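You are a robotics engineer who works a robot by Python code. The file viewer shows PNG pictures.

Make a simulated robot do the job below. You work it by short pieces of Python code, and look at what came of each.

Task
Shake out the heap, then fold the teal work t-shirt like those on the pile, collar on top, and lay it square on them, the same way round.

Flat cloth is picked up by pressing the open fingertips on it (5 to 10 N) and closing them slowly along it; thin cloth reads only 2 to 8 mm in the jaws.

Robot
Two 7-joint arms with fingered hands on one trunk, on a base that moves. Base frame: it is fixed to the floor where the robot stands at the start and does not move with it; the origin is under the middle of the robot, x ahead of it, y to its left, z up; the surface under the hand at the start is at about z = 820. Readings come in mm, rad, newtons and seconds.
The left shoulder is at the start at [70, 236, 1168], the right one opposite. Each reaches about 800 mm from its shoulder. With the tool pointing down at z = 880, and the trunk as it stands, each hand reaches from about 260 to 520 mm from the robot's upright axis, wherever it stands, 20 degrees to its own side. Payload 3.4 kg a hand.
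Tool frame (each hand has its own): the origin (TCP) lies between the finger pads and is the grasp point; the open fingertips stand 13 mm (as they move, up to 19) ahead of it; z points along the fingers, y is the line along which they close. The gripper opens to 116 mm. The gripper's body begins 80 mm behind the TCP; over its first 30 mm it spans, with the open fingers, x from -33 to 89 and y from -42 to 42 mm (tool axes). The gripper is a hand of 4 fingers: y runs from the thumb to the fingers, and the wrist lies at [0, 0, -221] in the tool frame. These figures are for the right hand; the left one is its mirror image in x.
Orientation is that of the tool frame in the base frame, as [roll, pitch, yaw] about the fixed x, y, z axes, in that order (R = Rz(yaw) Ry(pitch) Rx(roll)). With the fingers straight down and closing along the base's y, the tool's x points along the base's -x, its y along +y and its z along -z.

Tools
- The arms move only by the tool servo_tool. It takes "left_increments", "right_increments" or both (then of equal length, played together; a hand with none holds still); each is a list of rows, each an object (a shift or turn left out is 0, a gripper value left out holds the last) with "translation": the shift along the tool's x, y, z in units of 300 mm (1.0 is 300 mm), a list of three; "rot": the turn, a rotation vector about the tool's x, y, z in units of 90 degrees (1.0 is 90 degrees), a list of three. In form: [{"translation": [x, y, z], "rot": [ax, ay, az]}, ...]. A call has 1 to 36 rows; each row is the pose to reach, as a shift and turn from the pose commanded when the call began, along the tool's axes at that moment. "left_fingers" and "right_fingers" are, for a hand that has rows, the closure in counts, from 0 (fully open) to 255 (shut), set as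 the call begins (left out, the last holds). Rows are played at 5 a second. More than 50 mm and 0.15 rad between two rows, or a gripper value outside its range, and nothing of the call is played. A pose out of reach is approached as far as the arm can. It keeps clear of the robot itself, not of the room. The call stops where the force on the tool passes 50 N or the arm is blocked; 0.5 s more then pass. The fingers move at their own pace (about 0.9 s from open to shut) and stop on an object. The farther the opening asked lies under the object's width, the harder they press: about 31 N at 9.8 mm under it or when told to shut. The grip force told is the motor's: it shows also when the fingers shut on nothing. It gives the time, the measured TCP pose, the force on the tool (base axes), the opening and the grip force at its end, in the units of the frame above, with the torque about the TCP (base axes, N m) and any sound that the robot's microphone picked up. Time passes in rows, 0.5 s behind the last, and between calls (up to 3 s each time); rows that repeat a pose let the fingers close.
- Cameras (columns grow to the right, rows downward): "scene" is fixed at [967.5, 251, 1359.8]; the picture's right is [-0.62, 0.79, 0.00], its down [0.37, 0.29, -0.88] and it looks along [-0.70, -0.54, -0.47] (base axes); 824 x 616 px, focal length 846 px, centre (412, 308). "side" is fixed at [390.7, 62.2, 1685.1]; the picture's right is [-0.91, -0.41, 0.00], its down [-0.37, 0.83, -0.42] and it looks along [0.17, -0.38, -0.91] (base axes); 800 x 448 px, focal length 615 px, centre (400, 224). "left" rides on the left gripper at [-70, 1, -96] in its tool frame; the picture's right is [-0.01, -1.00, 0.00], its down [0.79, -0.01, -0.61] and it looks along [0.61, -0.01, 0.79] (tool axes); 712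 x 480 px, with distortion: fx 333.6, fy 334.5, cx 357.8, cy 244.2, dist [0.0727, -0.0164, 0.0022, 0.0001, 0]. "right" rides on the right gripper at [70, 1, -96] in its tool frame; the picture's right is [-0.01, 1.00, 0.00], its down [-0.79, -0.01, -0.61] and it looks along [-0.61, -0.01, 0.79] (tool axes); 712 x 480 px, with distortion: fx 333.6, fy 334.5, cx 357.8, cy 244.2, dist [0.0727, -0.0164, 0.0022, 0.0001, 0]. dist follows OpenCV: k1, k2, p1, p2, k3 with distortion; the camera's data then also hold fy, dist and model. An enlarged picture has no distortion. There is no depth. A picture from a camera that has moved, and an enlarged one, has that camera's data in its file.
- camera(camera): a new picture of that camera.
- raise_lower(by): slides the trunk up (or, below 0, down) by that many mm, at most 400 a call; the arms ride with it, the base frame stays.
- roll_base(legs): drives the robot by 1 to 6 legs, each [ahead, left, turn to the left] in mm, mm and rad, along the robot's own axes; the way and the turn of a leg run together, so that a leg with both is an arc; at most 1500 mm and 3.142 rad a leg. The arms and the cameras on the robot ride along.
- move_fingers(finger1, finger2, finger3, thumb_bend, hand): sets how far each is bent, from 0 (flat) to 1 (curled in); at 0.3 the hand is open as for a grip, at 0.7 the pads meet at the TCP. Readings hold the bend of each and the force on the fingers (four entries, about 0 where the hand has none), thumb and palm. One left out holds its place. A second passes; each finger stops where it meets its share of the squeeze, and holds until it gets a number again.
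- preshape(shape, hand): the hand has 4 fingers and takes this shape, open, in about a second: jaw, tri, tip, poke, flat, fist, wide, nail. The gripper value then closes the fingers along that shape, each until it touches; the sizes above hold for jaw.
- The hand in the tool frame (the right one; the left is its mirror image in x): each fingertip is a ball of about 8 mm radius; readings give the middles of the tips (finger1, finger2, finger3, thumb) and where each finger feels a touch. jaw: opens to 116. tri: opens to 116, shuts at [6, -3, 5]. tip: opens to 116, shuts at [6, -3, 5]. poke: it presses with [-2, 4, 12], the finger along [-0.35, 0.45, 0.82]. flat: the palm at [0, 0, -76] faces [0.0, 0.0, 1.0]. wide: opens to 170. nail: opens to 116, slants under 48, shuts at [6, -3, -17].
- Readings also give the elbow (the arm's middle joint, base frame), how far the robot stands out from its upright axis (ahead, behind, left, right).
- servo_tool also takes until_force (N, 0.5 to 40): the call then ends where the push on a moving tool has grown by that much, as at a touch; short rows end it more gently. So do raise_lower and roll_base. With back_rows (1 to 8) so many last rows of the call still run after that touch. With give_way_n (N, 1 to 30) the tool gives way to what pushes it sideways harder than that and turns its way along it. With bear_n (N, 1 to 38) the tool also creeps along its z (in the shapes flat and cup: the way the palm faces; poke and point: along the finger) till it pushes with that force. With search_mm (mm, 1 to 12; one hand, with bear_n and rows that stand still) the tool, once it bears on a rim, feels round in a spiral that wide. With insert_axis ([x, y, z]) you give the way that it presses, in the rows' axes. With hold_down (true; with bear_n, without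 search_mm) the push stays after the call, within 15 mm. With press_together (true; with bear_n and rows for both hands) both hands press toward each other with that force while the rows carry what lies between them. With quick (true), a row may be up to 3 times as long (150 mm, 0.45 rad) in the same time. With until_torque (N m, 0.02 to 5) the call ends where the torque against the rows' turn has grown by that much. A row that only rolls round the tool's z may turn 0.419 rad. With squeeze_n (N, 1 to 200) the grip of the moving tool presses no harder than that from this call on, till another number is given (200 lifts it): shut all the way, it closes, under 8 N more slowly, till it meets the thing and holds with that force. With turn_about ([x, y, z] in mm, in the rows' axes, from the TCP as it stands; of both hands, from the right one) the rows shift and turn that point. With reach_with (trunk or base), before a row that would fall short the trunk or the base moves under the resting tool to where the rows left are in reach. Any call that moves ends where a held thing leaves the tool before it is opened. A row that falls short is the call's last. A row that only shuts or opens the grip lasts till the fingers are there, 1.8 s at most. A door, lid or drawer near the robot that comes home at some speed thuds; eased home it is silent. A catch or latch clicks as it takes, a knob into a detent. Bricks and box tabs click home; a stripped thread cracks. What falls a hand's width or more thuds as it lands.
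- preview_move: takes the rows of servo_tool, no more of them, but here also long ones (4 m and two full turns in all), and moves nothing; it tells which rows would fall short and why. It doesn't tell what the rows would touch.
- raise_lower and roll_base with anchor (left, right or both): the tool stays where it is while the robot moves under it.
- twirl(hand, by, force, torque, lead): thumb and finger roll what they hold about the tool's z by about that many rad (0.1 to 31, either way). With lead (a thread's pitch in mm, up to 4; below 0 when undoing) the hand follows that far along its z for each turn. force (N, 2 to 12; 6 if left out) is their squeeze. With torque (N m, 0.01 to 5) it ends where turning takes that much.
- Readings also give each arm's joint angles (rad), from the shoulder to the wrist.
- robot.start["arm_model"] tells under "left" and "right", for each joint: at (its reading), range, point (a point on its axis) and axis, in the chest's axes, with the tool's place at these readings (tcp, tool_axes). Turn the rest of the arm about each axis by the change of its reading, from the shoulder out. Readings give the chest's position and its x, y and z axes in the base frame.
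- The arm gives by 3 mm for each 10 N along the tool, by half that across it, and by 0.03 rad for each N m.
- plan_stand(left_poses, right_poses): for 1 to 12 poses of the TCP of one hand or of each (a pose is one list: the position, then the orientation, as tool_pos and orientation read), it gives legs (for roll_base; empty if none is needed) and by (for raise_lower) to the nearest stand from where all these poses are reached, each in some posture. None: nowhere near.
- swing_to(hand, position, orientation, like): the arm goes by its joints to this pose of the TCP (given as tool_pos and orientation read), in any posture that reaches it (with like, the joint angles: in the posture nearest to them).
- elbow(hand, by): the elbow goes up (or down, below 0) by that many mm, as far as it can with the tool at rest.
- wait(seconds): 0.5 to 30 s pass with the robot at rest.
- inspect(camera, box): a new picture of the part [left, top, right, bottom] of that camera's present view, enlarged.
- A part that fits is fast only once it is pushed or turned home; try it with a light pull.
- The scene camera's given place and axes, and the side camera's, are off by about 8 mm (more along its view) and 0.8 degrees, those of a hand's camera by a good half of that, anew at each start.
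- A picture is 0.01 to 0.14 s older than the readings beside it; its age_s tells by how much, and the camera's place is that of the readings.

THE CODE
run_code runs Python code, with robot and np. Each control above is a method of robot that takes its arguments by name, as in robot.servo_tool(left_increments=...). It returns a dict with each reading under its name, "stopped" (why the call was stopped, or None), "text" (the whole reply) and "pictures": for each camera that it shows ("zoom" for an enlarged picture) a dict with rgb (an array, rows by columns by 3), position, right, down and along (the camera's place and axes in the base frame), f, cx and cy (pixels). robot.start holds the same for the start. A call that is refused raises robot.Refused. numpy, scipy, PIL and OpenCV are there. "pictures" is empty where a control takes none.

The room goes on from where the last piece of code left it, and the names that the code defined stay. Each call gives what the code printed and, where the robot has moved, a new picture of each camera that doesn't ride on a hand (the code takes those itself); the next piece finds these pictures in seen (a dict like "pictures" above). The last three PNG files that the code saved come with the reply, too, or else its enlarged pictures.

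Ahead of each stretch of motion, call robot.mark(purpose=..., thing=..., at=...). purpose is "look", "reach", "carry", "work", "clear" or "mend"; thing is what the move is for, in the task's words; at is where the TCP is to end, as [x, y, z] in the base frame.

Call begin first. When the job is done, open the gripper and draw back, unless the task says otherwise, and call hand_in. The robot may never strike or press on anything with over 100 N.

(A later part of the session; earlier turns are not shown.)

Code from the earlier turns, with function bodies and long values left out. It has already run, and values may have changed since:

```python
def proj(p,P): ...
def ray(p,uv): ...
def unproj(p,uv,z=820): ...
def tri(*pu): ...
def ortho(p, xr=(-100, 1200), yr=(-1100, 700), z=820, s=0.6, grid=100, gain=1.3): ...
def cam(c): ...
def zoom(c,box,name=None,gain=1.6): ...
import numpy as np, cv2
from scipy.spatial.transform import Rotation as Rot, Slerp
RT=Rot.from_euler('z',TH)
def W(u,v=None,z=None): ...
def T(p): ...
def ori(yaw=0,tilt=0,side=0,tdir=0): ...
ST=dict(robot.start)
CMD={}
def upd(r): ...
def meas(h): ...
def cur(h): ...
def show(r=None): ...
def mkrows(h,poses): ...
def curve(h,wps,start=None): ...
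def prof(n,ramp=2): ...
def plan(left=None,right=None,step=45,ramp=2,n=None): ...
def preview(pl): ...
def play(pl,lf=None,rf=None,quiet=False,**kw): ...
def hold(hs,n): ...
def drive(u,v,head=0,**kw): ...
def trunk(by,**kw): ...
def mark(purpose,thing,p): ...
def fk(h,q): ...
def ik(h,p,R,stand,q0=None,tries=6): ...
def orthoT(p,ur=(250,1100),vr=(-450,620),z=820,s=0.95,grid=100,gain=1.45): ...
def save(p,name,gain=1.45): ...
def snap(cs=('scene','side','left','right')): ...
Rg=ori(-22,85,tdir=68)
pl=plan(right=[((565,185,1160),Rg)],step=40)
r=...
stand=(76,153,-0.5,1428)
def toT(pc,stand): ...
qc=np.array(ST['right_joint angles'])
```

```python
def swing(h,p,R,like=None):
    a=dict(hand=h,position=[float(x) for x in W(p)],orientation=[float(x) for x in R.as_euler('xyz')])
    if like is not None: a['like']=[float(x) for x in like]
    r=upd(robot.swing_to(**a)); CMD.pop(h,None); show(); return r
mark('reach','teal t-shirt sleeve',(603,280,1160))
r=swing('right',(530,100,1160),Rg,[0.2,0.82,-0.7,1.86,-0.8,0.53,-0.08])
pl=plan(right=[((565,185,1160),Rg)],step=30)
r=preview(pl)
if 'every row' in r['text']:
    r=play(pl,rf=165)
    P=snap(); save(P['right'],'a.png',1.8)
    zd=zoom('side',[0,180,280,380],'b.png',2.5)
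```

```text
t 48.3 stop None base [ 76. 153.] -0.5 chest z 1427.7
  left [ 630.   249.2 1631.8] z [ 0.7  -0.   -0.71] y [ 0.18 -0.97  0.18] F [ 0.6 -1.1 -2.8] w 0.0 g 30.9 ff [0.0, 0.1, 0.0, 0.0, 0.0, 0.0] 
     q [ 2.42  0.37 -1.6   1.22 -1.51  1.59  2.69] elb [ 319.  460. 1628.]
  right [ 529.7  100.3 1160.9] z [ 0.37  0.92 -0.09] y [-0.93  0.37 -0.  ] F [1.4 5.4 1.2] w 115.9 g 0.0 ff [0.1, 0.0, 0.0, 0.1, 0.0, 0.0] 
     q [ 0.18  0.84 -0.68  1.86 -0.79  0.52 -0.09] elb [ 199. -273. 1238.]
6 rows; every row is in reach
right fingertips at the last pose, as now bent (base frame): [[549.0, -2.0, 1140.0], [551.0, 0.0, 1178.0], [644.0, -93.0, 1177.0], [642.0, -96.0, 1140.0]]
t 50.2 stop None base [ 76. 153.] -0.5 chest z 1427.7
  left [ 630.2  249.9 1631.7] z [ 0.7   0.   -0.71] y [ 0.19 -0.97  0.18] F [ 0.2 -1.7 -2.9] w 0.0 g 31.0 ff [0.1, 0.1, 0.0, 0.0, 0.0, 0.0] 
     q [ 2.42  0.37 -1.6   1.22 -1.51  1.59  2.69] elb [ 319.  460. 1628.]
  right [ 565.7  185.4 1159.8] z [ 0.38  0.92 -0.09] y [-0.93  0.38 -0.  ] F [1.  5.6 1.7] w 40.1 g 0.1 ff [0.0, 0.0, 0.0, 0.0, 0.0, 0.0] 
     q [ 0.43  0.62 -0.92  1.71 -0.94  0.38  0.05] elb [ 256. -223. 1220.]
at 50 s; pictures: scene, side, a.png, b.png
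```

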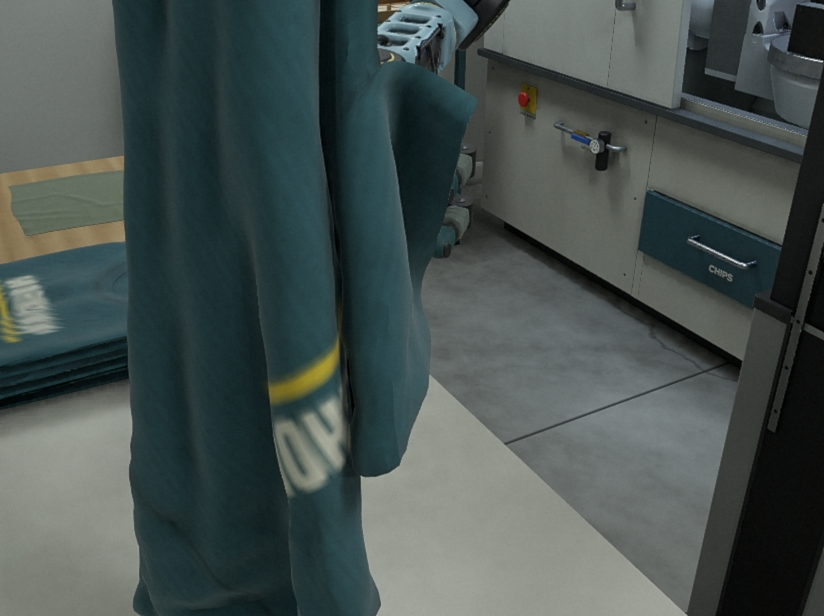

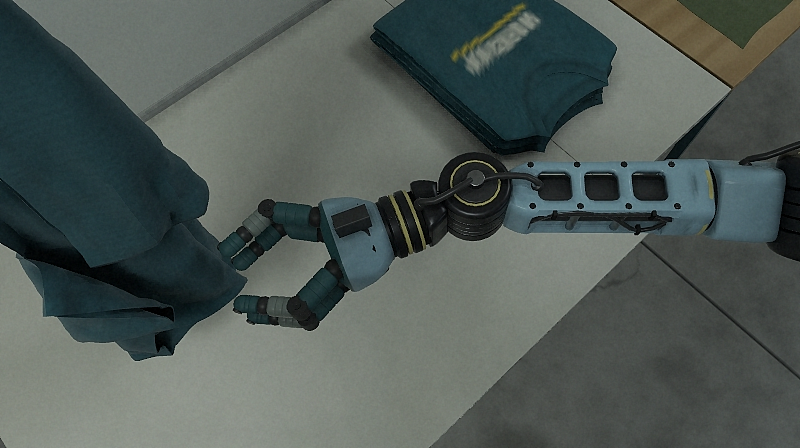

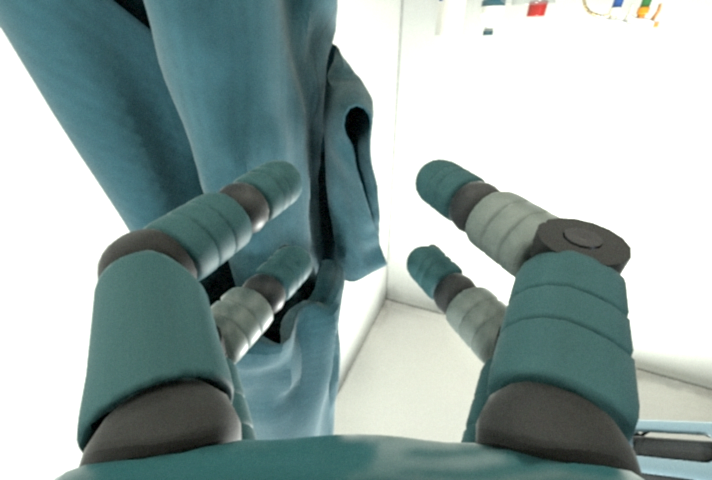

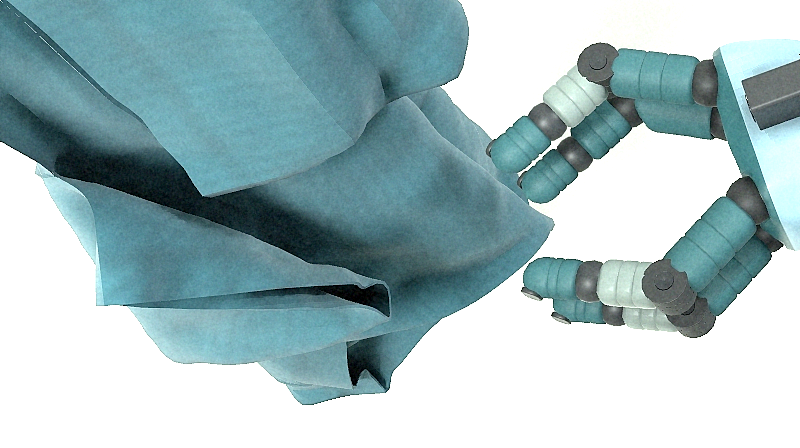

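```python
pr=P['right']
for n,pu in {'C1':[(zd,(390,302)),(pr,(357,105))],'Cu':[(zd,(98,303)),(pr,(386,263))],'H2':[(zd,(207,195)),(pr,(325,259))],'fold':[(zd,(170,360)),(pr,(335,45))]}.items():
    X,e=tri(*pu); print(n,T(X).round(),e)
zr=zoom('right',[270,30,450,290],'a.png',2.2)
```

```text
C1 [ 596.  255. 1131.] [0.5, 0.5]
Cu [ 594.  312. 1265.] [0.8, 0.8]
H2 [ 624.  269. 1238.] [3.5, 3.5]
fold [ 647.  339. 1110.] [0.8, 0.8]
at 50 s; pictures: a.png
```

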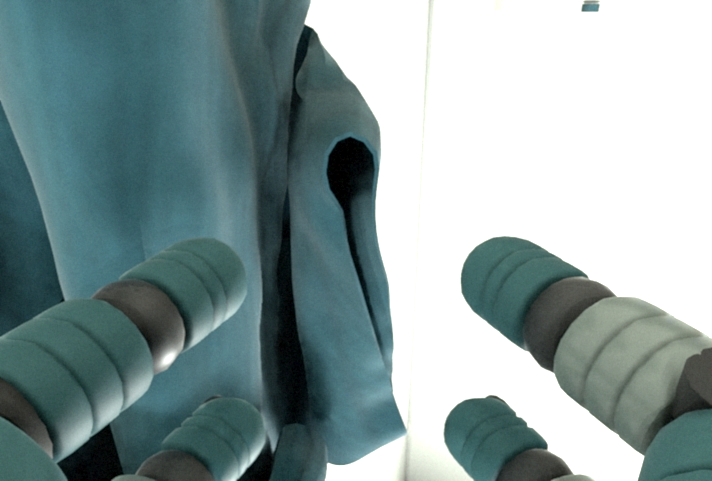

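```python
Rg=ori(-30,70,tdir=60)
pl=plan(right=[((580,238,1167),Rg),((603,281,1152),Rg)],step=22)
r=preview(pl)
if 'every row' in r['text']:
    r=play(pl,rf=178)
    P=snap(); save(P['right'],'a.png',1.8)
    zd=zoom('side',[0,180,280,380],'b.png',2.5)
```

```text
9 rows; every row is in reach
right fingertips at the last pose, as now bent (base frame): [[647.0, 44.0, 1132.0], [658.0, 51.0, 1167.0], [691.0, 6.0, 1167.0], [681.0, -1.0, 1131.0]]
t 53.1 stop None base [ 76. 153.] -0.5 chest z 1427.7
  left [ 630.3  250.6 1631.6] z [ 0.7   0.   -0.71] y [ 0.19 -0.97  0.18] F [ 0.  -1.4 -2.9] w 0.0 g 31.0 ff [0.0, 0.0, 0.0, 0.0, 0.0, 0.0] 
     q [ 2.43  0.37 -1.6   1.22 -1.51  1.6   2.69] elb [ 319.  460. 1628.]
  right [ 603.7  280.3 1151.3] z [ 0.47  0.81 -0.35] y [-0.86  0.5   0.  ] F [1.1 4.1 1.9] w 36.1 g 0.1 ff [0.1, 0.1, 0.1, 0.0, 0.0, 0.0] 
     q [ 1.42  0.34 -2.01  1.6  -0.59 -0.29  0.53] elb [ 404. -151. 1375.]
at 54 s; pictures: scene, side, a.png, b.png
```

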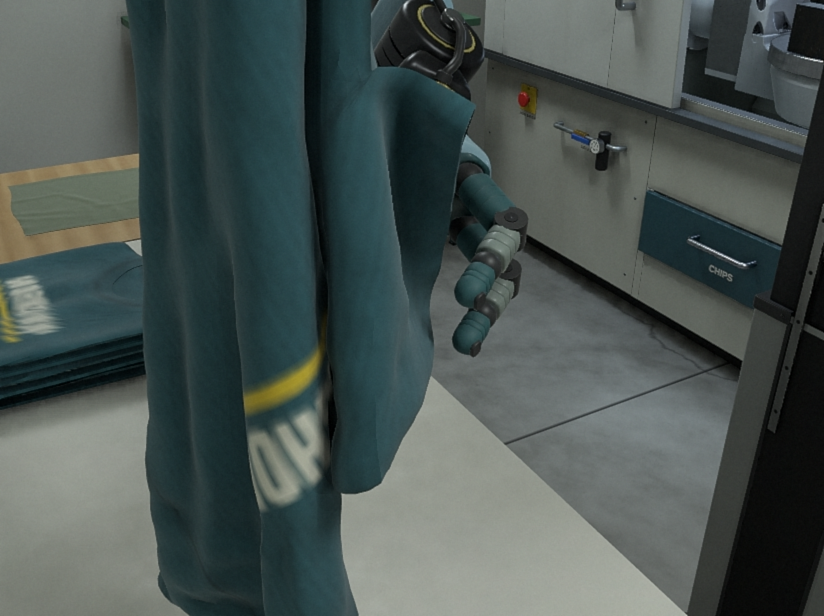

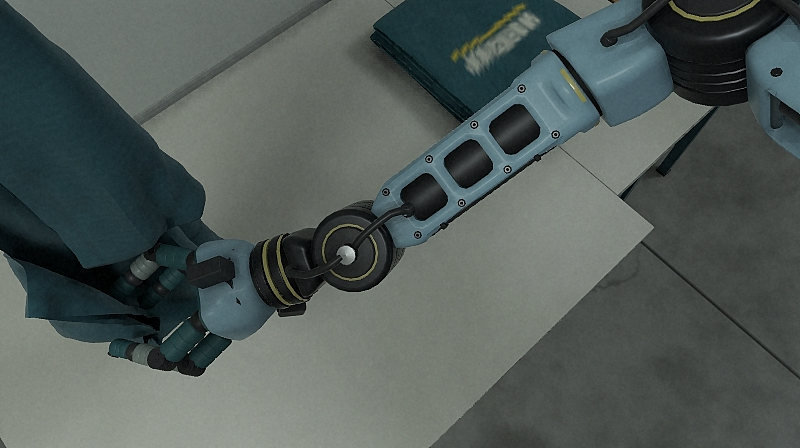

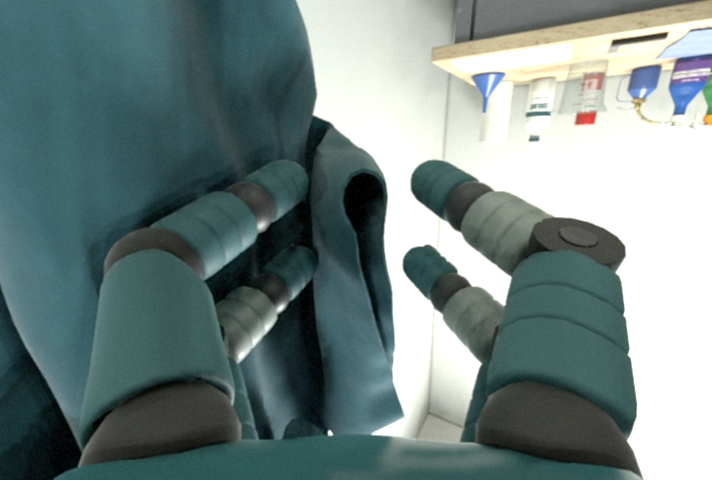

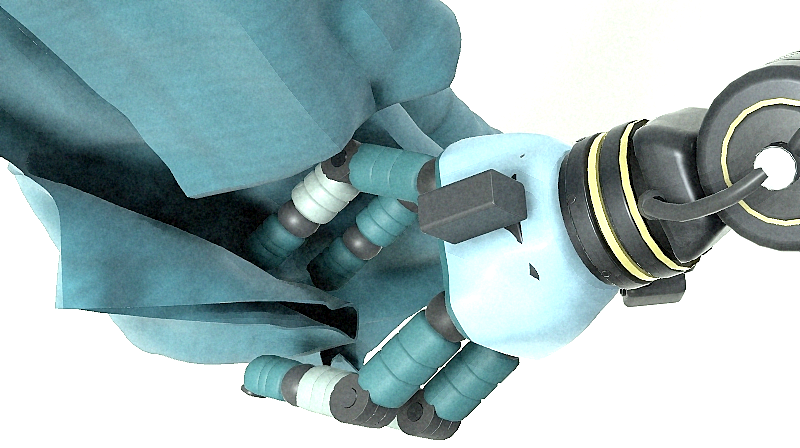

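```python
pr=P['right']; p0,R0=cur('right')
X,e=tri((zd,(357,320)),(pr,(365,172))); loc=R0.inv().apply(X-p0); print(T(X).round(),e,loc.round())
X2,e=tri((zd,(57,307)),(pr,(403,413))); print(T(X2).round(),e,R0.inv().apply(X2-p0).round())
```

```text
[ 598.  270. 1130.] [2.0, 2.0] [25. -1. -4.]
[ 603.  322. 1263.] [0.8, 0.8] [-116.   21.   -4.]
at 54 s; pictures: none, as the robot has not moved
```

```python
p0,R0=cur('right'); tgt=p0+R0.apply([-3,3,15])
r=play({'right':[(p0+(tgt-p0)*0.6,R0),(tgt,R0)]},quiet=True)
r=play(hold(['right'],1),rf=255)
P=snap(); save(P['right'],'a.png',1.8)
```

```text
t 56.2 stop None base [ 76. 153.] -0.5 chest z 1427.7
  left [ 630.3  250.7 1631.6] z [ 0.7   0.   -0.71] y [ 0.19 -0.97  0.18] F [ 0.2 -1.5 -2.7] w 0.0 g 30.9 ff [0.0, 0.0, 0.1, 0.1, 0.0, 0.0] 
     q [ 2.43  0.37 -1.6   1.22 -1.51  1.6   2.69] elb [ 319.  460. 1628.]
  right [ 608.9  294.8 1148.5] z [ 0.47  0.81 -0.35] y [-0.86  0.5   0.  ] F [0.4 4.9 0.6] w 20.5 g 0.1 ff [0.1, 0.0, 0.1, 0.0, 0.0, 0.1] 
     q [ 1.4   0.29 -2.    1.53 -0.58 -0.28  0.53] elb [ 406. -136. 1371.]
at 56 s; pictures: scene, side, a.png
```

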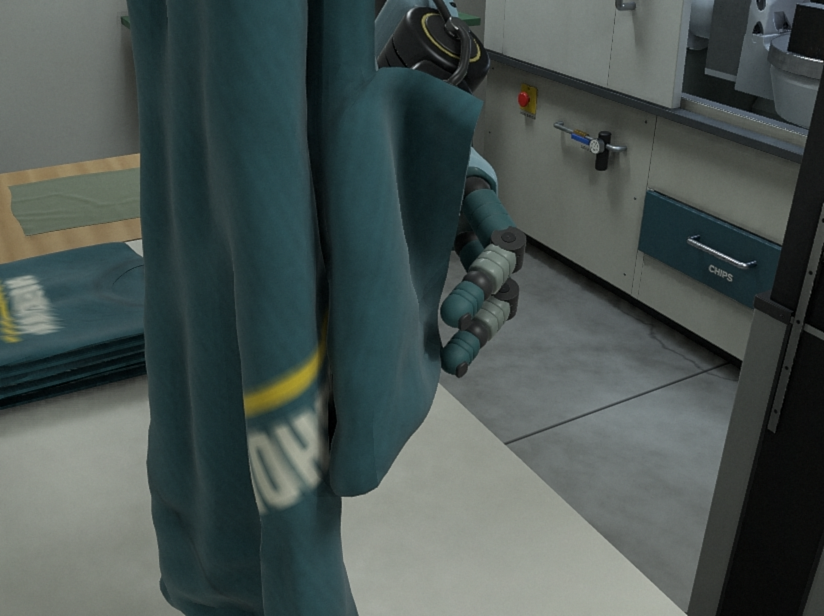

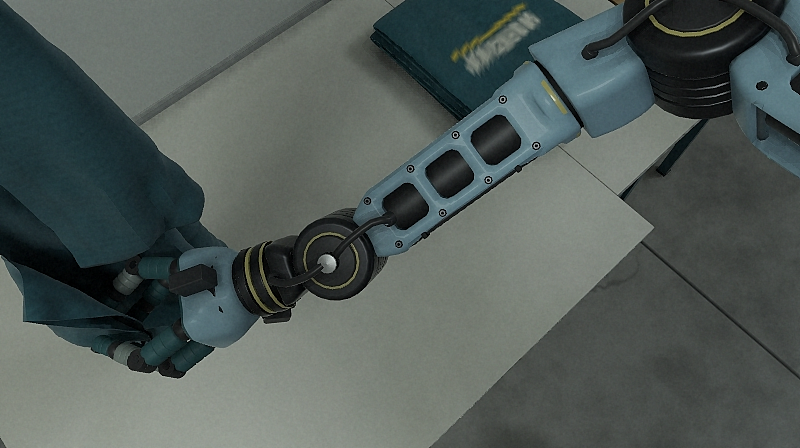

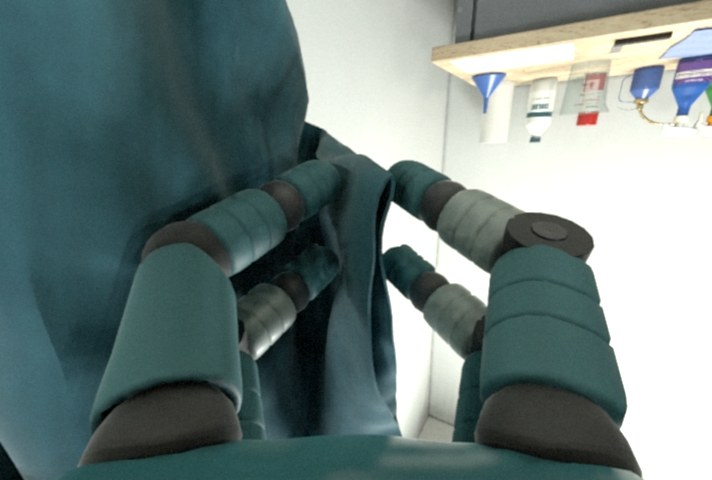

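```python
zr=zoom('right',[270,120,450,300],'a.png',2.2)
def pairs(h,pose): return [pose[0]+pose[1].apply([s*19,0,5]) for s in(1,-1)]
def pdist(pl): return [int(np.linalg.norm(pairs('left',a)[0]-pairs('right',b)[1])) for a,b in zip(pl['left'],pl['right'])]
Rl=cur('left')[1];Rr_=cur('right')[1];Rf=ori(0,45)
sl=lambda A,B,a:Slerp([0,1],Rot.concatenate([A,B]))(a)
pl=plan(left=[((630,330,1570),sl(Rl,Rf,0.5)),((620,440,1450),Rf)],right=[((600,110,1240),sl(Rr_,Rf,0.3)),((615,0,1400),sl(Rr_,Rf,0.7)),((620,-25,1530),Rf)],step=35)
print(pdist(pl)); r=preview(pl)
```

```text
[473, 464, 451, 438, 424, 411, 399, 388, 378, 370, 364, 360, 360, 362, 367, 378, 393, 412, 426, 434]
20 rows; every row is in reach
left fingertips at the last pose, as now bent (base frame): [[743.0, 183.0, 1440.0], [727.0, 148.0, 1438.0], [736.0, 145.0, 1450.0], [748.0, 180.0, 1447.0]]
right fingertips at the last pose, as now bent (base frame): [[549.0, -281.0, 1518.0], [566.0, -247.0, 1523.0], [575.0, -251.0, 1532.0], [558.0, -285.0, 1527.0]]
at 60 s; pictures: scene, side, a.png
```

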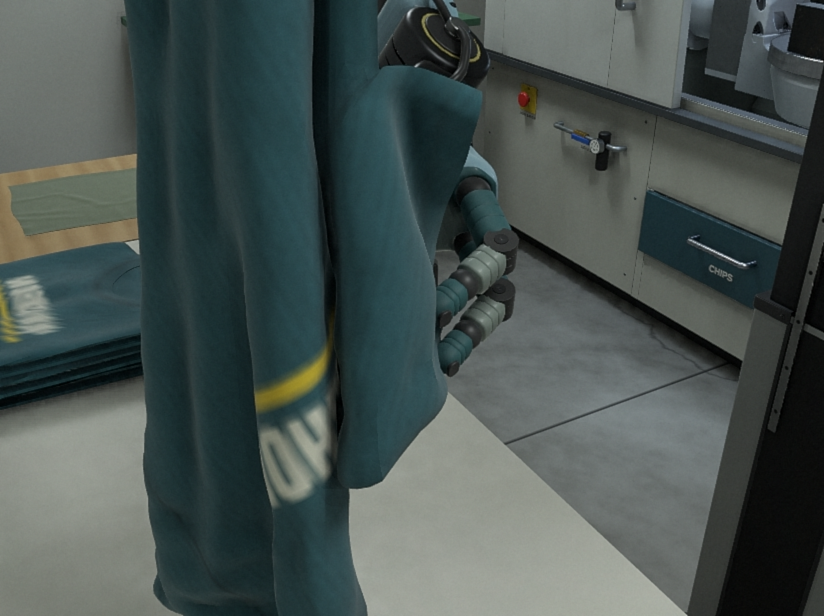

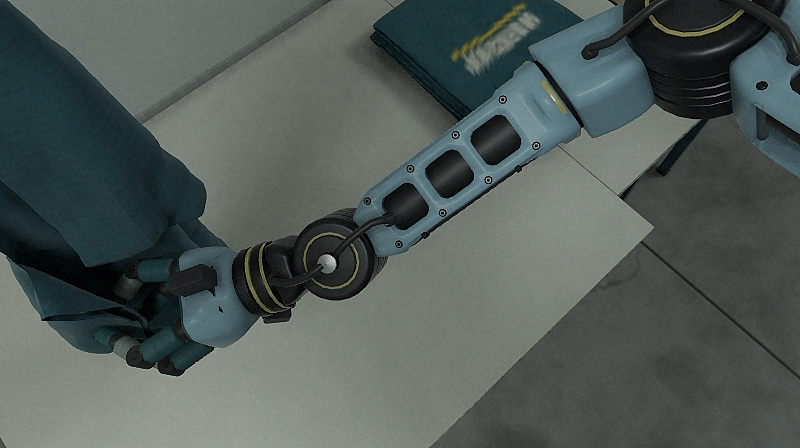

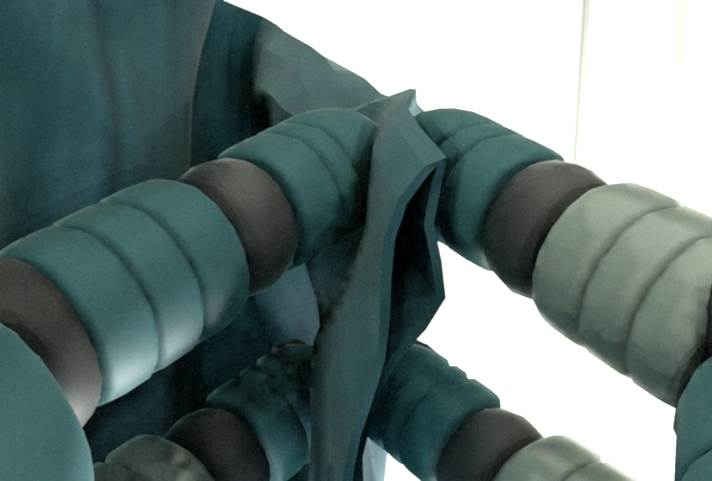

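```python
pl=plan(left=[((630,330,1580),sl(Rl,Rf,0.5)),((620,455,1450),Rf)],right=[((600,100,1230),sl(Rr_,Rf,0.3)),((615,-10,1390),sl(Rr_,Rf,0.7)),((620,-45,1535),Rf)],step=38)
print(pdist(pl)); r=preview(pl)
if 'every row' in r['text']:
    mark('work','teal t-shirt',(620,-45,1535))
    r=play(pl)
    P=snap(); save(P['left'],'a.png',1.6); save(P['right'],'b.png',1.6)
```

```text
[474, 467, 456, 444, 432, 421, 410, 400, 391, 384, 380, 380, 385, 397, 415, 440, 459, 469]
18 rows; every row is in reach
left fingertips at the last pose, as now bent (base frame): [[749.0, 197.0, 1440.0], [733.0, 162.0, 1438.0], [741.0, 159.0, 1450.0], [754.0, 194.0, 1447.0]]
right fingertips at the last pose, as now bent (base frame): [[541.0, -300.0, 1523.0], [558.0, -266.0, 1527.0], [567.0, -270.0, 1537.0], [550.0, -304.0, 1532.0]]
t 68.1 stop None base [ 76. 153.] -0.5 chest z 1427.9
  left [ 619.9  455.1 1451.8] z [ 0.71  0.   -0.71] y [-0.71 -0.01 -0.71] F [ 1.8  0.7 -1.1] w 0.0 g 31.3 ff [0.1, 0.0, 0.0, 0.1, 0.1, 0.0] 
     q [ 2.24  1.22 -1.74  1.96 -1.72  1.33  0.77] elb [ 242.  636. 1499.]
  right [ 620.8  -45.4 1534.1] z [ 0.7   0.   -0.71] y [-0.71  0.   -0.7 ] F [2.7 6.5 3.8] w 1.7 g 30.4 ff [0.0, 0.1, 0.0, 0.0, 0.0, 0.0] 
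     q [ 2.62  0.78 -2.02  1.75  1.72 -1.28 -2.24] elb [ 258. -258. 1606.]
at 68 s; pictures: scene, side, a.png, b.png
```

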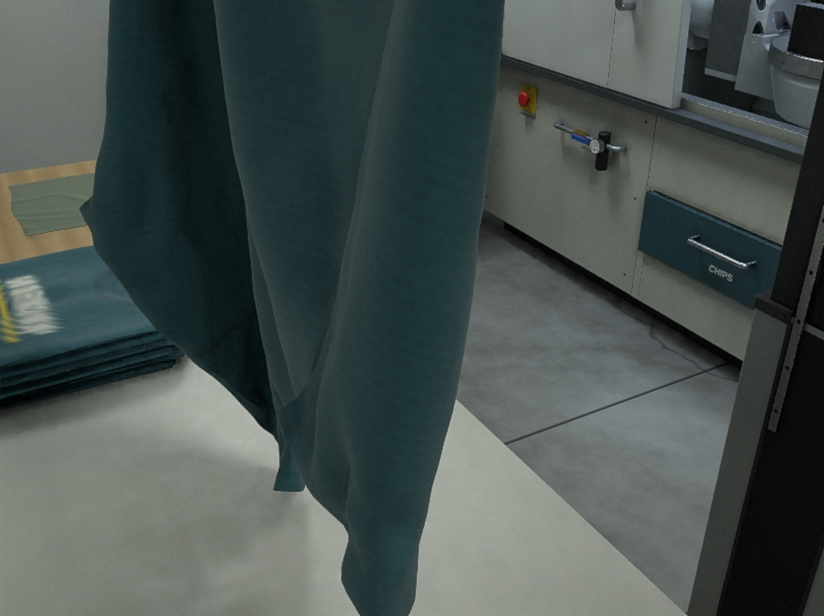

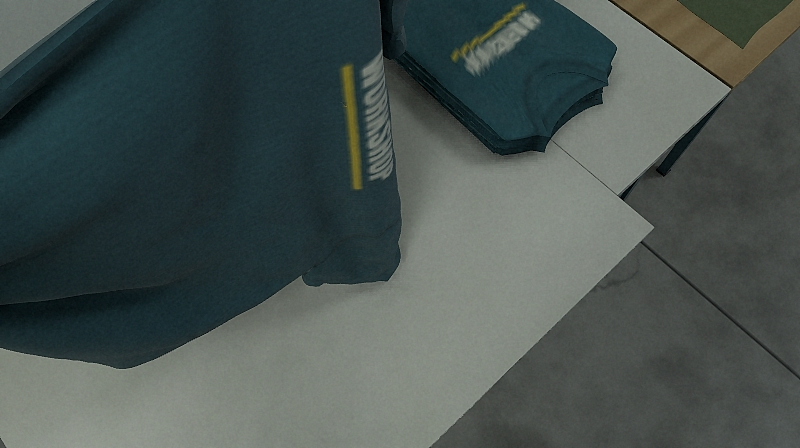

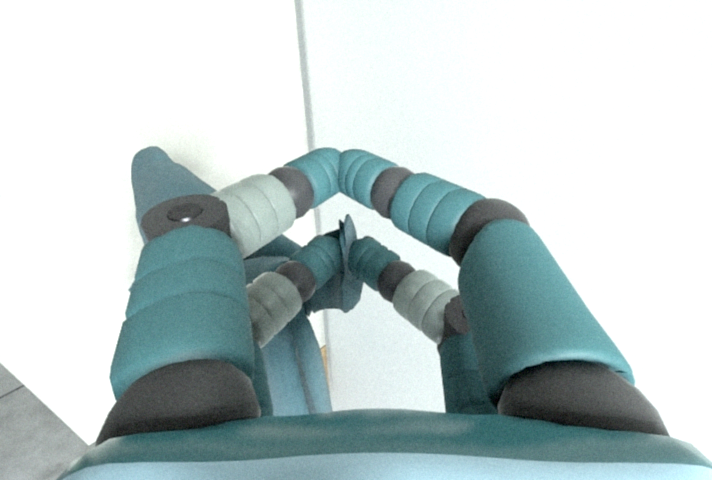

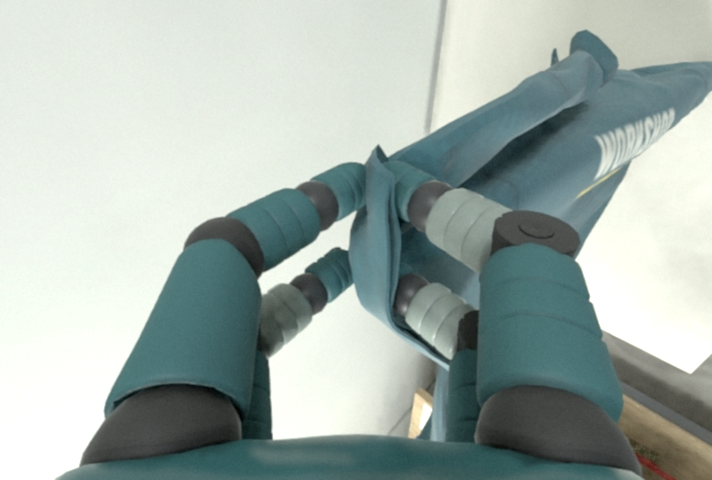

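```python
mark('work','teal t-shirt (shake out)',(690,-55,1580))
Rs=ori(0,60)
pl=plan(left=[((680,465,1505),Rs)],right=[((680,-55,1575),Rs)],step=40)
L0=np.array([680,465,1505.]);R0_=np.array([680,-55,1575.])
seq=[(45,0,55),(45,0,55),(-25,0,-25),(45,0,55),(45,0,55),(-25,0,-25),(45,0,55),(45,0,55),(-25,0,-25),(0,0,0),(0,0,0)]
for d in seq:
    pl['left'].append((W(L0+d),Rs)); pl['right'].append((W(R0_+d),Rs))
print(pdist(pl)); r=preview(pl)
if 'every row' in r['text']:
    r=play(pl,quick=True)
    r=upd(robot.wait(seconds=1.5))
    P=snap(); save(P['left'],'a.png',1.6); save(P['right'],'b.png',1.6)
```

```text
[472, 478, 484, 487, 487, 487, 487, 487, 487, 487, 487, 487, 487, 487, 487]
15 rows; every row is in reach
left fingertips at the last pose, as now bent (base frame): [[811.0, 181.0, 1494.0], [796.0, 146.0, 1491.0], [801.0, 144.0, 1505.0], [815.0, 180.0, 1502.0]]
right fingertips at the last pose, as now bent (base frame): [[595.0, -334.0, 1561.0], [611.0, -299.0, 1567.0], [617.0, -302.0, 1579.0], [602.0, -336.0, 1573.0]]
!! left off by 8.3
t 73.6 stop None base [ 76. 153.] -0.5 chest z 1428.1
  left [ 688.1  464.8 1503.1] z [ 0.87 -0.   -0.5 ] y [-0.5  -0.   -0.87] F [ 1.9  0.7 -1.3] w 0.0 g 30.6 ff [0.1, 0.0, 0.2, 0.1, 0.0, 0.0] 
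     q [ 2.21  1.15 -1.74  1.81 -1.89  1.09  0.76] elb [ 257.  627. 1506.]
  right [ 682.2  -55.5 1573.1] z [ 0.86 -0.   -0.51] y [-0.51  0.   -0.86] F [11.4 54.4 -2.7] w 2.1 g 31.4 ff [0.1, 0.0, 0.1, 0.0, 0.1, 0.0] 
     q [ 2.55  0.77 -2.    1.67  1.47 -1.1  -2.2 ] elb [ 271. -255. 1599.]
at 75 s; pictures: scene, side, a.png, b.png
```

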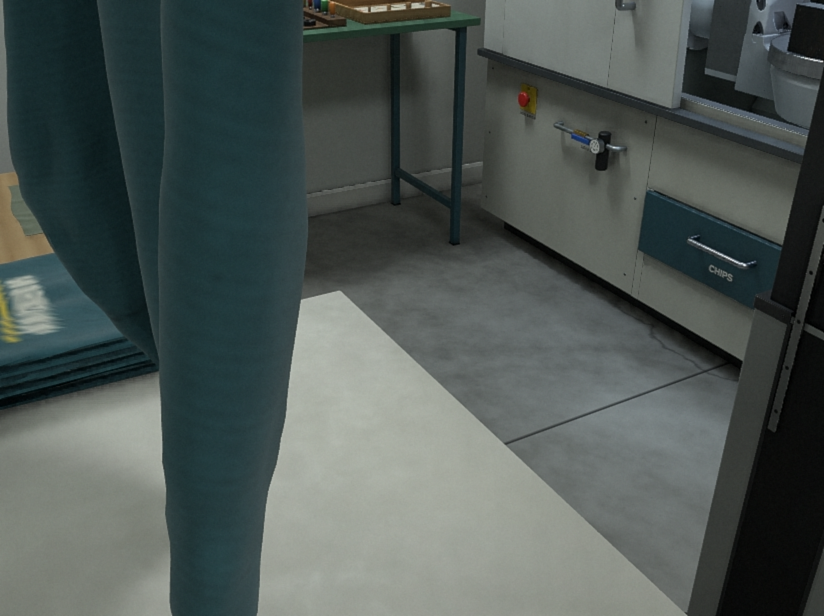

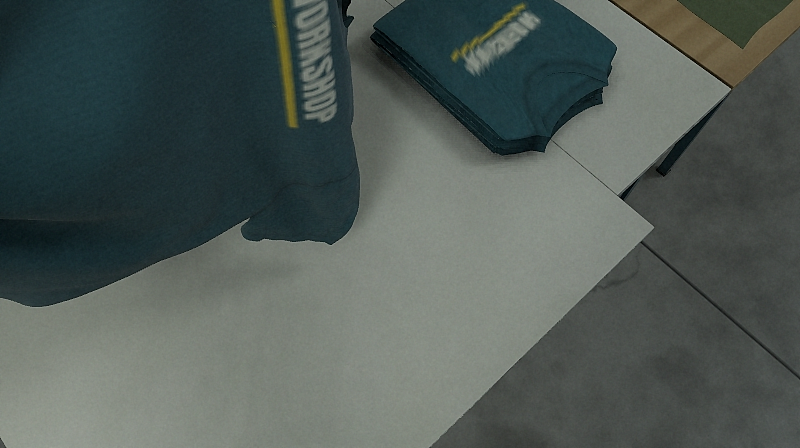

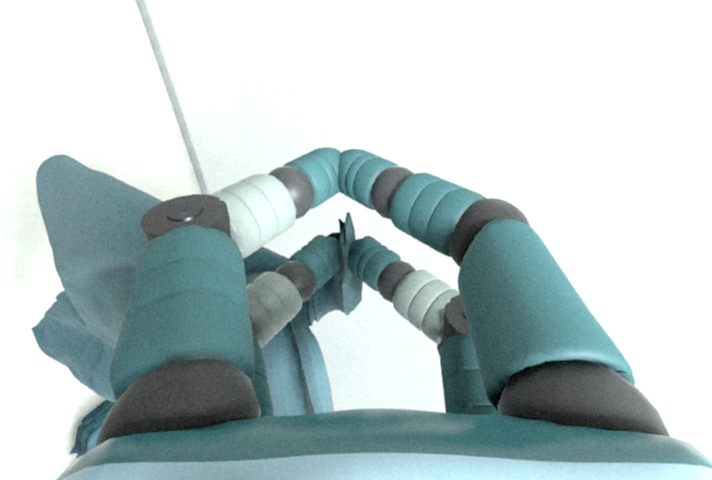

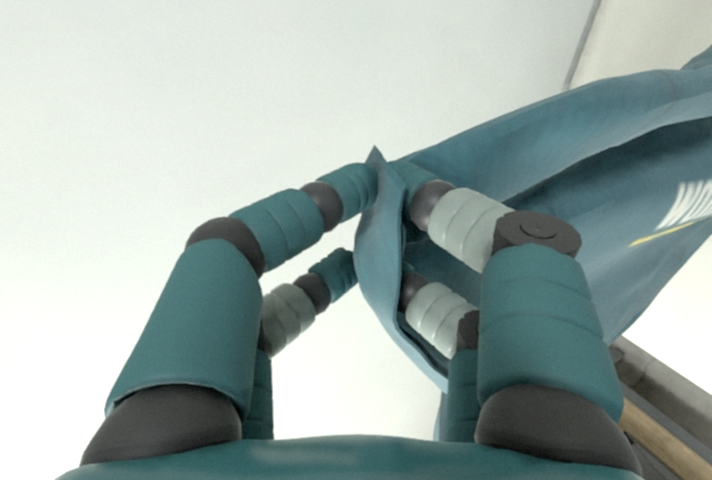

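```python
print(r['text'])
```

```text
clock: 75.1
left_tool_pos: [813.9, 159.6, 1503.8]
left_orientation: [-2.094, -0.003, -1.972]
left_ft_force: [2.2, -0.5, -1.7]
left_mean force: [2.09, -0.13, -1.56]
left_torque: [-0.04, 0.11, -0.28]
left_gripper_width: 0.0
left_grip_force: 31.2
left_shape: jaw
left_bend: [0.67, 0.65, 0.74, 0.7]
left_finger forces: [0.1, 0.1, 0.0, 0.0, 0.1, 0.0]
left_fingertips: [[-18.8, 12.9, 3.3], [19.6, 15.7, 4.0], [18.9, 1.4, 1.4], [-19.4, 4.4, 2.6]]
left_joint angles: [2.21, 1.152, -1.74, 1.813, -1.894, 1.093, 0.757]
left_elbow: [482.0, 477.0, 1506.0]
right_tool_pos: [605.0, -317.2, 1573.6]
right_orientation: [-2.1, 0.0, -1.974]
right_ft_force: [-3.4, 22.6, 4.0]
right_mean force: [5.1, 5.72, 3.05]
right_torque: [-0.03, 0.98, -0.62]
right_gripper_width: 2.1
right_grip_force: 31.3
right_shape: jaw
right_bend: [0.67, 0.71, 0.72, 0.72]
right_finger forces: [0.0, 0.1, 0.0, 0.0, 0.1, 0.0]
right_fingertips: [[18.9, 13.3, 4.5], [-18.9, 7.3, 3.3], [-19.2, -5.9, 2.0], [18.5, 0.4, 2.5]]
right_joint angles: [2.55, 0.771, -2.005, 1.672, 1.468, -1.098, -2.204]
right_elbow: [150.0, -341.0, 1599.0]
trunk travel left (down, up): [-935.0, 5.0]
robot x, y, heading: [129.2, 111.1, -0.41]
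stands out: [620.0, 260.0, 540.0, 480.0]
chest position: [131.3, 111.5, 1428.1]
chest axes: [[0.9194, -0.3934, -0.0028], [0.3934, 0.9194, -0.0003], [0.0027, -0.0008, 1.0]]
at 75 s; pictures: none, as the robot has not moved
```

```python
zs=zoom('scene',[0,0,420,616],'a.png',2.6)
zr=zoom('right',[380,20,712,360],'b.png',1.8)
zl=zoom('left',[0,130,340,480],'c.png',1.8)
```

```text
at 79 s; pictures: a.png, b.png, c.png
```

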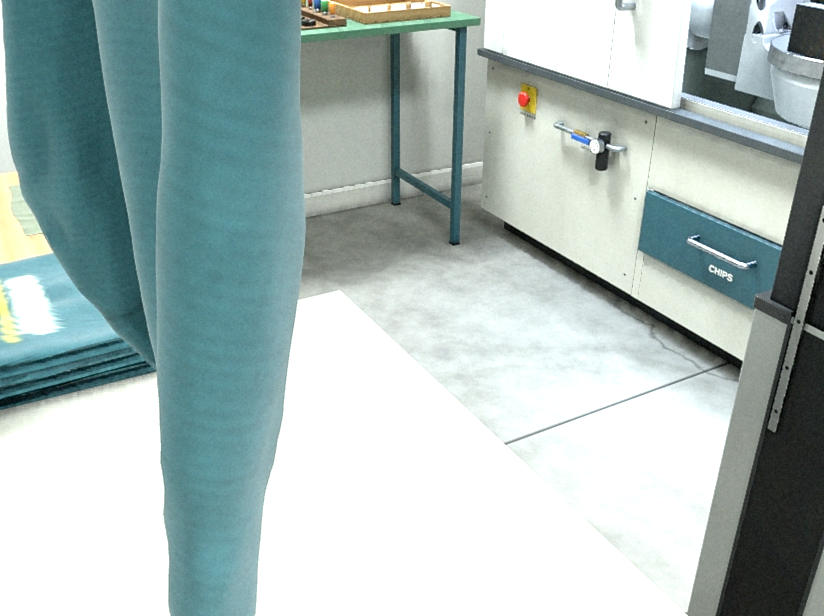

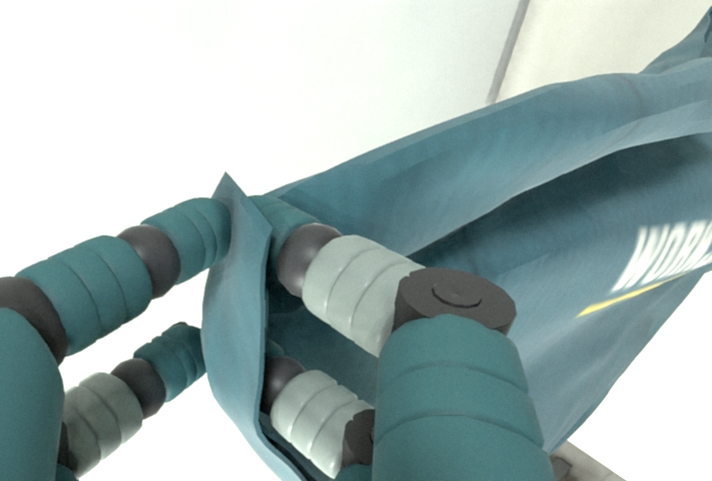

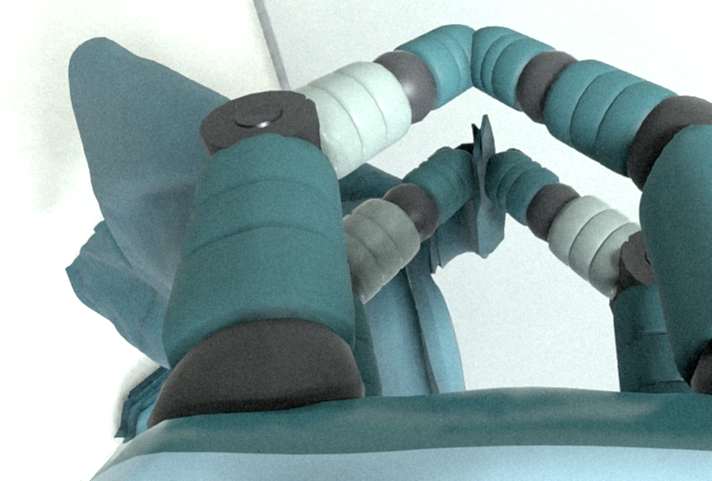

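```python
P=snap(('side','left','right','scene'))
for n,pu in {'cuff top':[(P['side'],(331,244)),(P['left'],(34,331))],'cuff bot':[(P['side'],(243,236)),(P['left'],(60,293))],'H2':[(P['side'],(38,306)),(P['left'],(55,157))]}.items():
    X,e=tri(*pu); print(n,T(X).round(),e)
im=np.hstack([P['side']['rgb'],P['left']['rgb'][:448]]); save({'rgb':im},'a.png',1.5)
print(ik('left',(985,375,1500),ori(0,88),(180,153,-0.5,1428)),ik('right',(895,-135,1525),ori(0,85),(180,153,-0.5,1428)))
```

```text
cuff top [657.  49. 879.] [6.8, 6.8]
cuff bot [703. 144. 966.] [1.7, 1.7]
H2 [ 757.  363. 1038.] [7.9, 7.9]
(np.float64(0.0), array([ 1.75,  0.58, -1.61,  1.14, -2.79,  0.59,  1.31])) (np.float64(0.0), array([ 2.12,  0.93, -1.95,  1.6 ,  0.56, -0.63, -1.8 ]))
at 80 s; pictures: a.png
```

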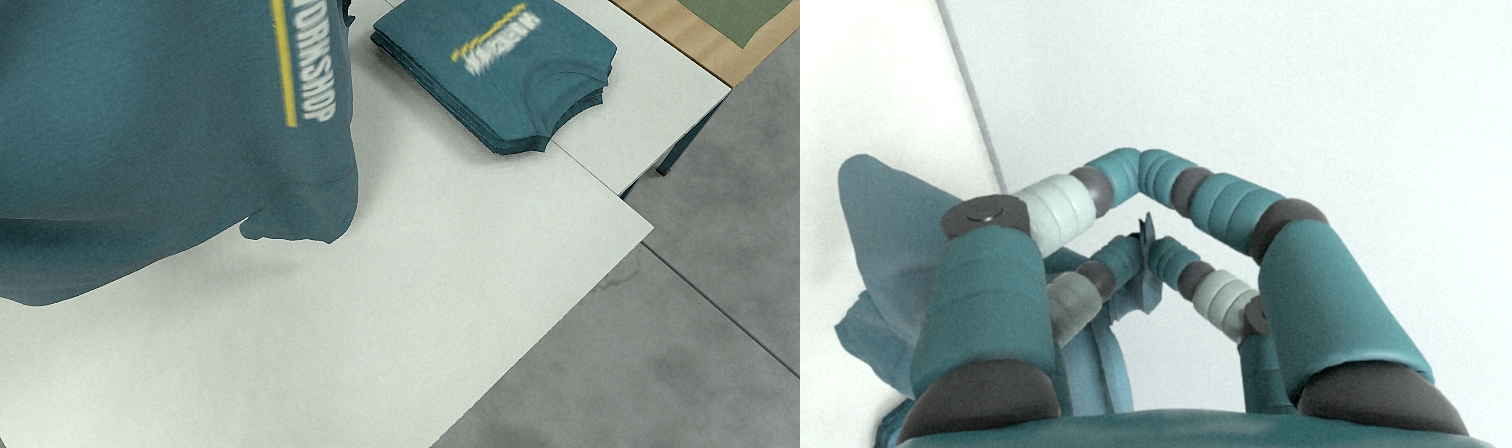

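```python
mark('carry','teal t-shirt',(945,-115,1570))
r=drive(188,153,0)
pl=plan(left=[((990,402,1510),ori(-5,85,tdir=-5))],right=[((945,-114,1572),ori(-5,85,tdir=-5))],step=32,ramp=3)
print(pdist(pl)); r=preview(pl)
```

```text
t 81.8 stop None base [187. 159.] 0.5 chest z 1428.1
  left [ 791.8  473.2 1505.2] z [ 0.87  0.01 -0.5 ] y [-0.5  -0.01 -0.87] F [ 2.4  0.8 -1.3] w 0.0 g 31.5 ff [0.1, 0.1, 0.0, 0.1, 0.1, 0.0] 
     q [ 2.21  1.15 -1.74  1.82 -1.89  1.09  0.76] elb [ 363.  631. 1506.]
  right [ 791.8  -47.4 1575.2] z [ 0.86  0.01 -0.5 ] y [-0.5  -0.   -0.86] F [2.9 7.1 3.7] w 2.3 g 31.1 ff [0.1, 0.1, 0.0, 0.1, 0.0, 0.0] 
     q [ 2.55  0.77 -2.    1.67  1.47 -1.1  -2.2 ] elb [ 387. -252. 1599.]
[487, 487, 486, 485, 485, 484, 484, 484, 484, 483]
10 rows; every row is in reach
left fingertips at the last pose, as now bent (base frame): [[1075.0, 0.0, 1499.0], [1058.0, -34.0, 1495.0], [1057.0, -33.0, 1511.0], [1075.0, 0.0, 1508.0]]
right fingertips at the last pose, as now bent (base frame): [[821.0, -493.0, 1558.0], [838.0, -460.0, 1563.0], [837.0, -459.0, 1576.0], [820.0, -493.0, 1571.0]]
at 82 s; pictures: scene, side
```

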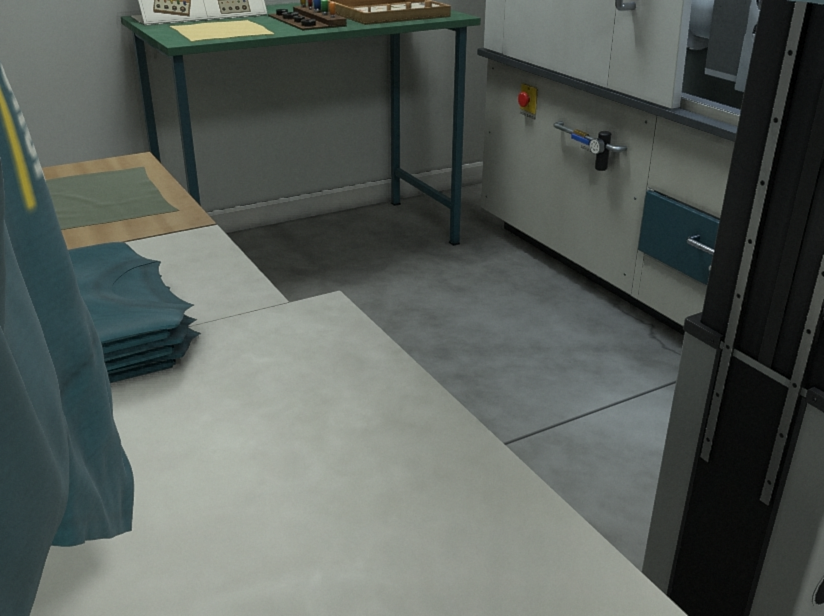

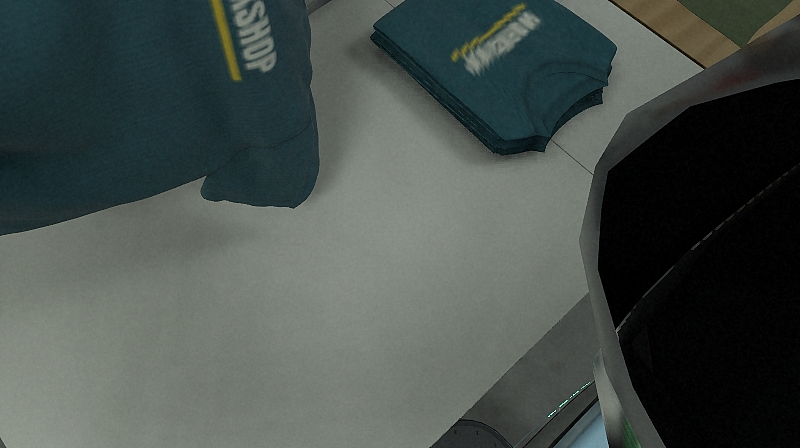

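```python
X,e=tri((seen['scene'],(132,530)),(seen['side'],(295,207))); print(T(X).round(),e)
d=np.array([-np.cos(np.radians(5)),np.sin(np.radians(5)),0]); L0=np.array([990,402,1510.]); R0_=np.array([945,-114,1572.])
def lay(s,dz,tilt): 
    o=ori(-5,tilt,tdir=-5); return (L0+d*s+[0,0,-dz],o),(R0_+d*s+[0,0,-dz],o)
ws=[lay(0,0,85),lay(8,45,82),lay(90,105,75),lay(290,265,55),lay(440,405,38)]
pl1=plan(left=[ws[0][0]],right=[ws[0][1]],step=32,ramp=3)
cl=curve('left',[w[0] for w in ws[1:]],start=pl1['left'][-1]); cr=curve('right',[w[1] for w in ws[1:]],start=pl1['right'][-1])
pr_=prof(26,2); pl2={'left':[cl[0](a) for a in pr_],'right':[cr[0](a) for a in pr_]}
pl={h:pl1[h]+pl2[h] for h in pl1}
print(pdist(pl)); r=preview(pl)
```

```text
[734.  51. 883.] [5.2, 5.2]
[487, 487, 486, 485, 485, 484, 484, 484, 484, 483, 483, 483, 483, 483, 483, 483, 483, 483, 483, 483, 483, 483, 483, 483, 483, 483, 483, 483, 483, 483, 483, 483, 483, 483, 483, 483]
36 rows; left hand would fall short: row 33, 34, 35, 36 (row 33: joint 4 at its end (1 is at the shoulder); short by 9.0 mm and 0.017 rad; the last pose is in reach with the trunk moved by -350.0 mm; with reach_with the robot looks for a place from which the rows are in reach)
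right hand would fall short: row 27, 28, 29, 30, 31, 32, 33, 34, 35, 36 (row 27: joint 4 at its end (1 is at the shoulder); short by 27.0 mm and 0.035 rad; the last pose is in reach with the trunk moved by -300.0 mm; with reach_with the robot looks for a place from which the rows are in reach)
left fingertips at the last pose, as now bent (base frame): [[677.0, 212.0, 1097.0], [658.0, 179.0, 1094.0], [667.0, 174.0, 1105.0], [683.0, 209.0, 1103.0]]
right fingertips at the last pose, as now bent (base frame): [[423.0, -282.0, 1155.0], [444.0, -250.0, 1159.0], [452.0, -254.0, 1168.0], [431.0, -286.0, 1164.0]]
at 85 s; pictures: scene, side
```

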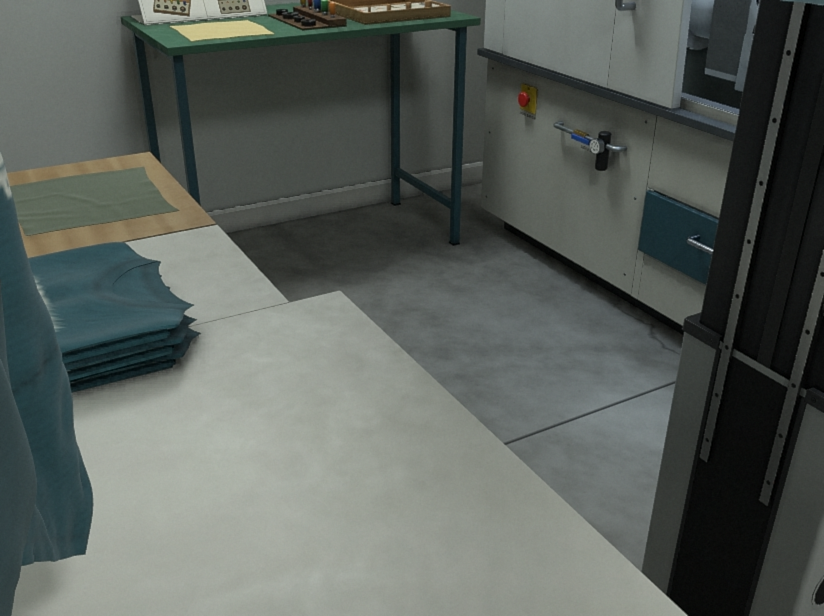

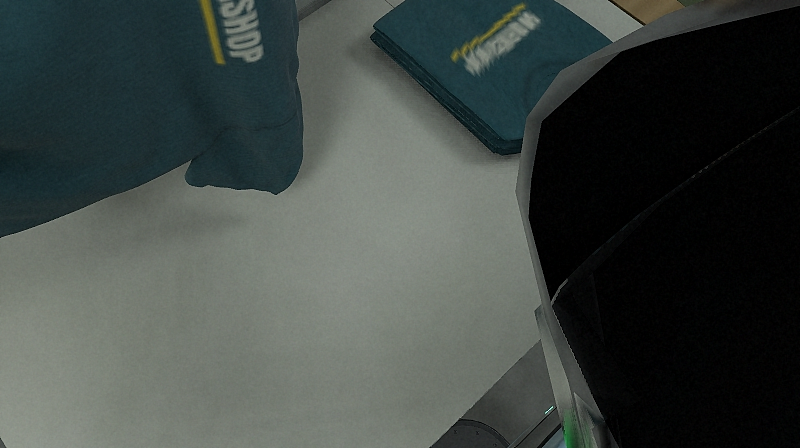

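```python
ws=[lay(0,0,85),lay(5,48,82),lay(85,110,72),lay(250,255,45)]
pl1=plan(left=[ws[0][0]],right=[ws[0][1]],step=30,ramp=3)
cl=curve('left',[w[0] for w in ws[1:]],start=pl1['left'][-1]); cr=curve('right',[w[1] for w in ws[1:]],start=pl1['right'][-1])
pr_=prof(19,3); pl2={'left':[cl[0](a) for a in pr_],'right':[cr[0](a) for a in pr_]}
pl={h:pl1[h]+pl2[h] for h in pl1}
r=preview(pl)
if 'every row' in r['text']:
    mark('carry','teal t-shirt',ws[-1][1][0])
    r=play(pl)
    if not r['stopped']:
        r=trunk(-170,anchor='both')
    P=snap(); save(P['left'],'a.png',1.4); save(P['right'],'b.png',1.4)
```

```text
30 rows; every row is in reach
left fingertips at the last pose, as now bent (base frame): [[846.0, 122.0, 1246.0], [827.0, 89.0, 1243.0], [835.0, 85.0, 1255.0], [851.0, 120.0, 1253.0]]
right fingertips at the last pose, as now bent (base frame): [[592.0, -372.0, 1304.0], [612.0, -339.0, 1308.0], [619.0, -343.0, 1319.0], [599.0, -375.0, 1314.0]]
t 95.4 stop None base [187. 158.] 0.5 chest z 1428.2
  left [ 736.8  423.8 1256.7] z [ 0.7  -0.06 -0.71] y [-0.7   0.06 -0.71] F [ 2.   1.  -0.9] w 0.0 g 31.0 ff [0.0, 0.0, 0.1, 0.1, 0.0, 0.0] 
     q [ 1.82  1.27 -1.88  2.14 -2.2   0.95  1.01] elb [ 357.  645. 1446.]
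  right [ 697.9  -92.8 1316. ] z [ 0.7  -0.06 -0.71] y [-0.7   0.06 -0.71] F [2.3 6.  3.3] w 2.5 g 31.1 ff [0.0, 0.0, 0.0, 0.0, 0.0, 0.1] 
     q [ 2.26  1.21 -2.13  2.32  1.04 -1.2  -1.83] elb [ 361. -327. 1492.]
t 98.4 stop None base [187. 158.] 0.5 chest z 1258.5
  left [ 737.1  423.6 1257.4] z [ 0.7  -0.06 -0.71] y [-0.7   0.06 -0.71] F [ 1.8  1.  -1.1] w 0.0 g 30.5 ff [0.0, 0.1, 0.0, 0.0, 0.1, 0.1] 
     q [ 2.12  1.18 -1.69  1.99 -1.75  1.26  0.76] elb [ 364.  635. 1324.]
  right [ 698.1  -92.5 1316.4] z [ 0.7  -0.06 -0.71] y [-0.7   0.06 -0.71] F [2.5 5.5 3.3] w 2.5 g 31.2 ff [0.0, 0.0, 0.0, 0.0, 0.0, 0.1] 
     q [ 2.5   1.07 -1.89  2.03  1.51 -1.42 -2.12] elb [ 359. -306. 1378.]
at 99 s; pictures: scene, side, a.png, b.png
```

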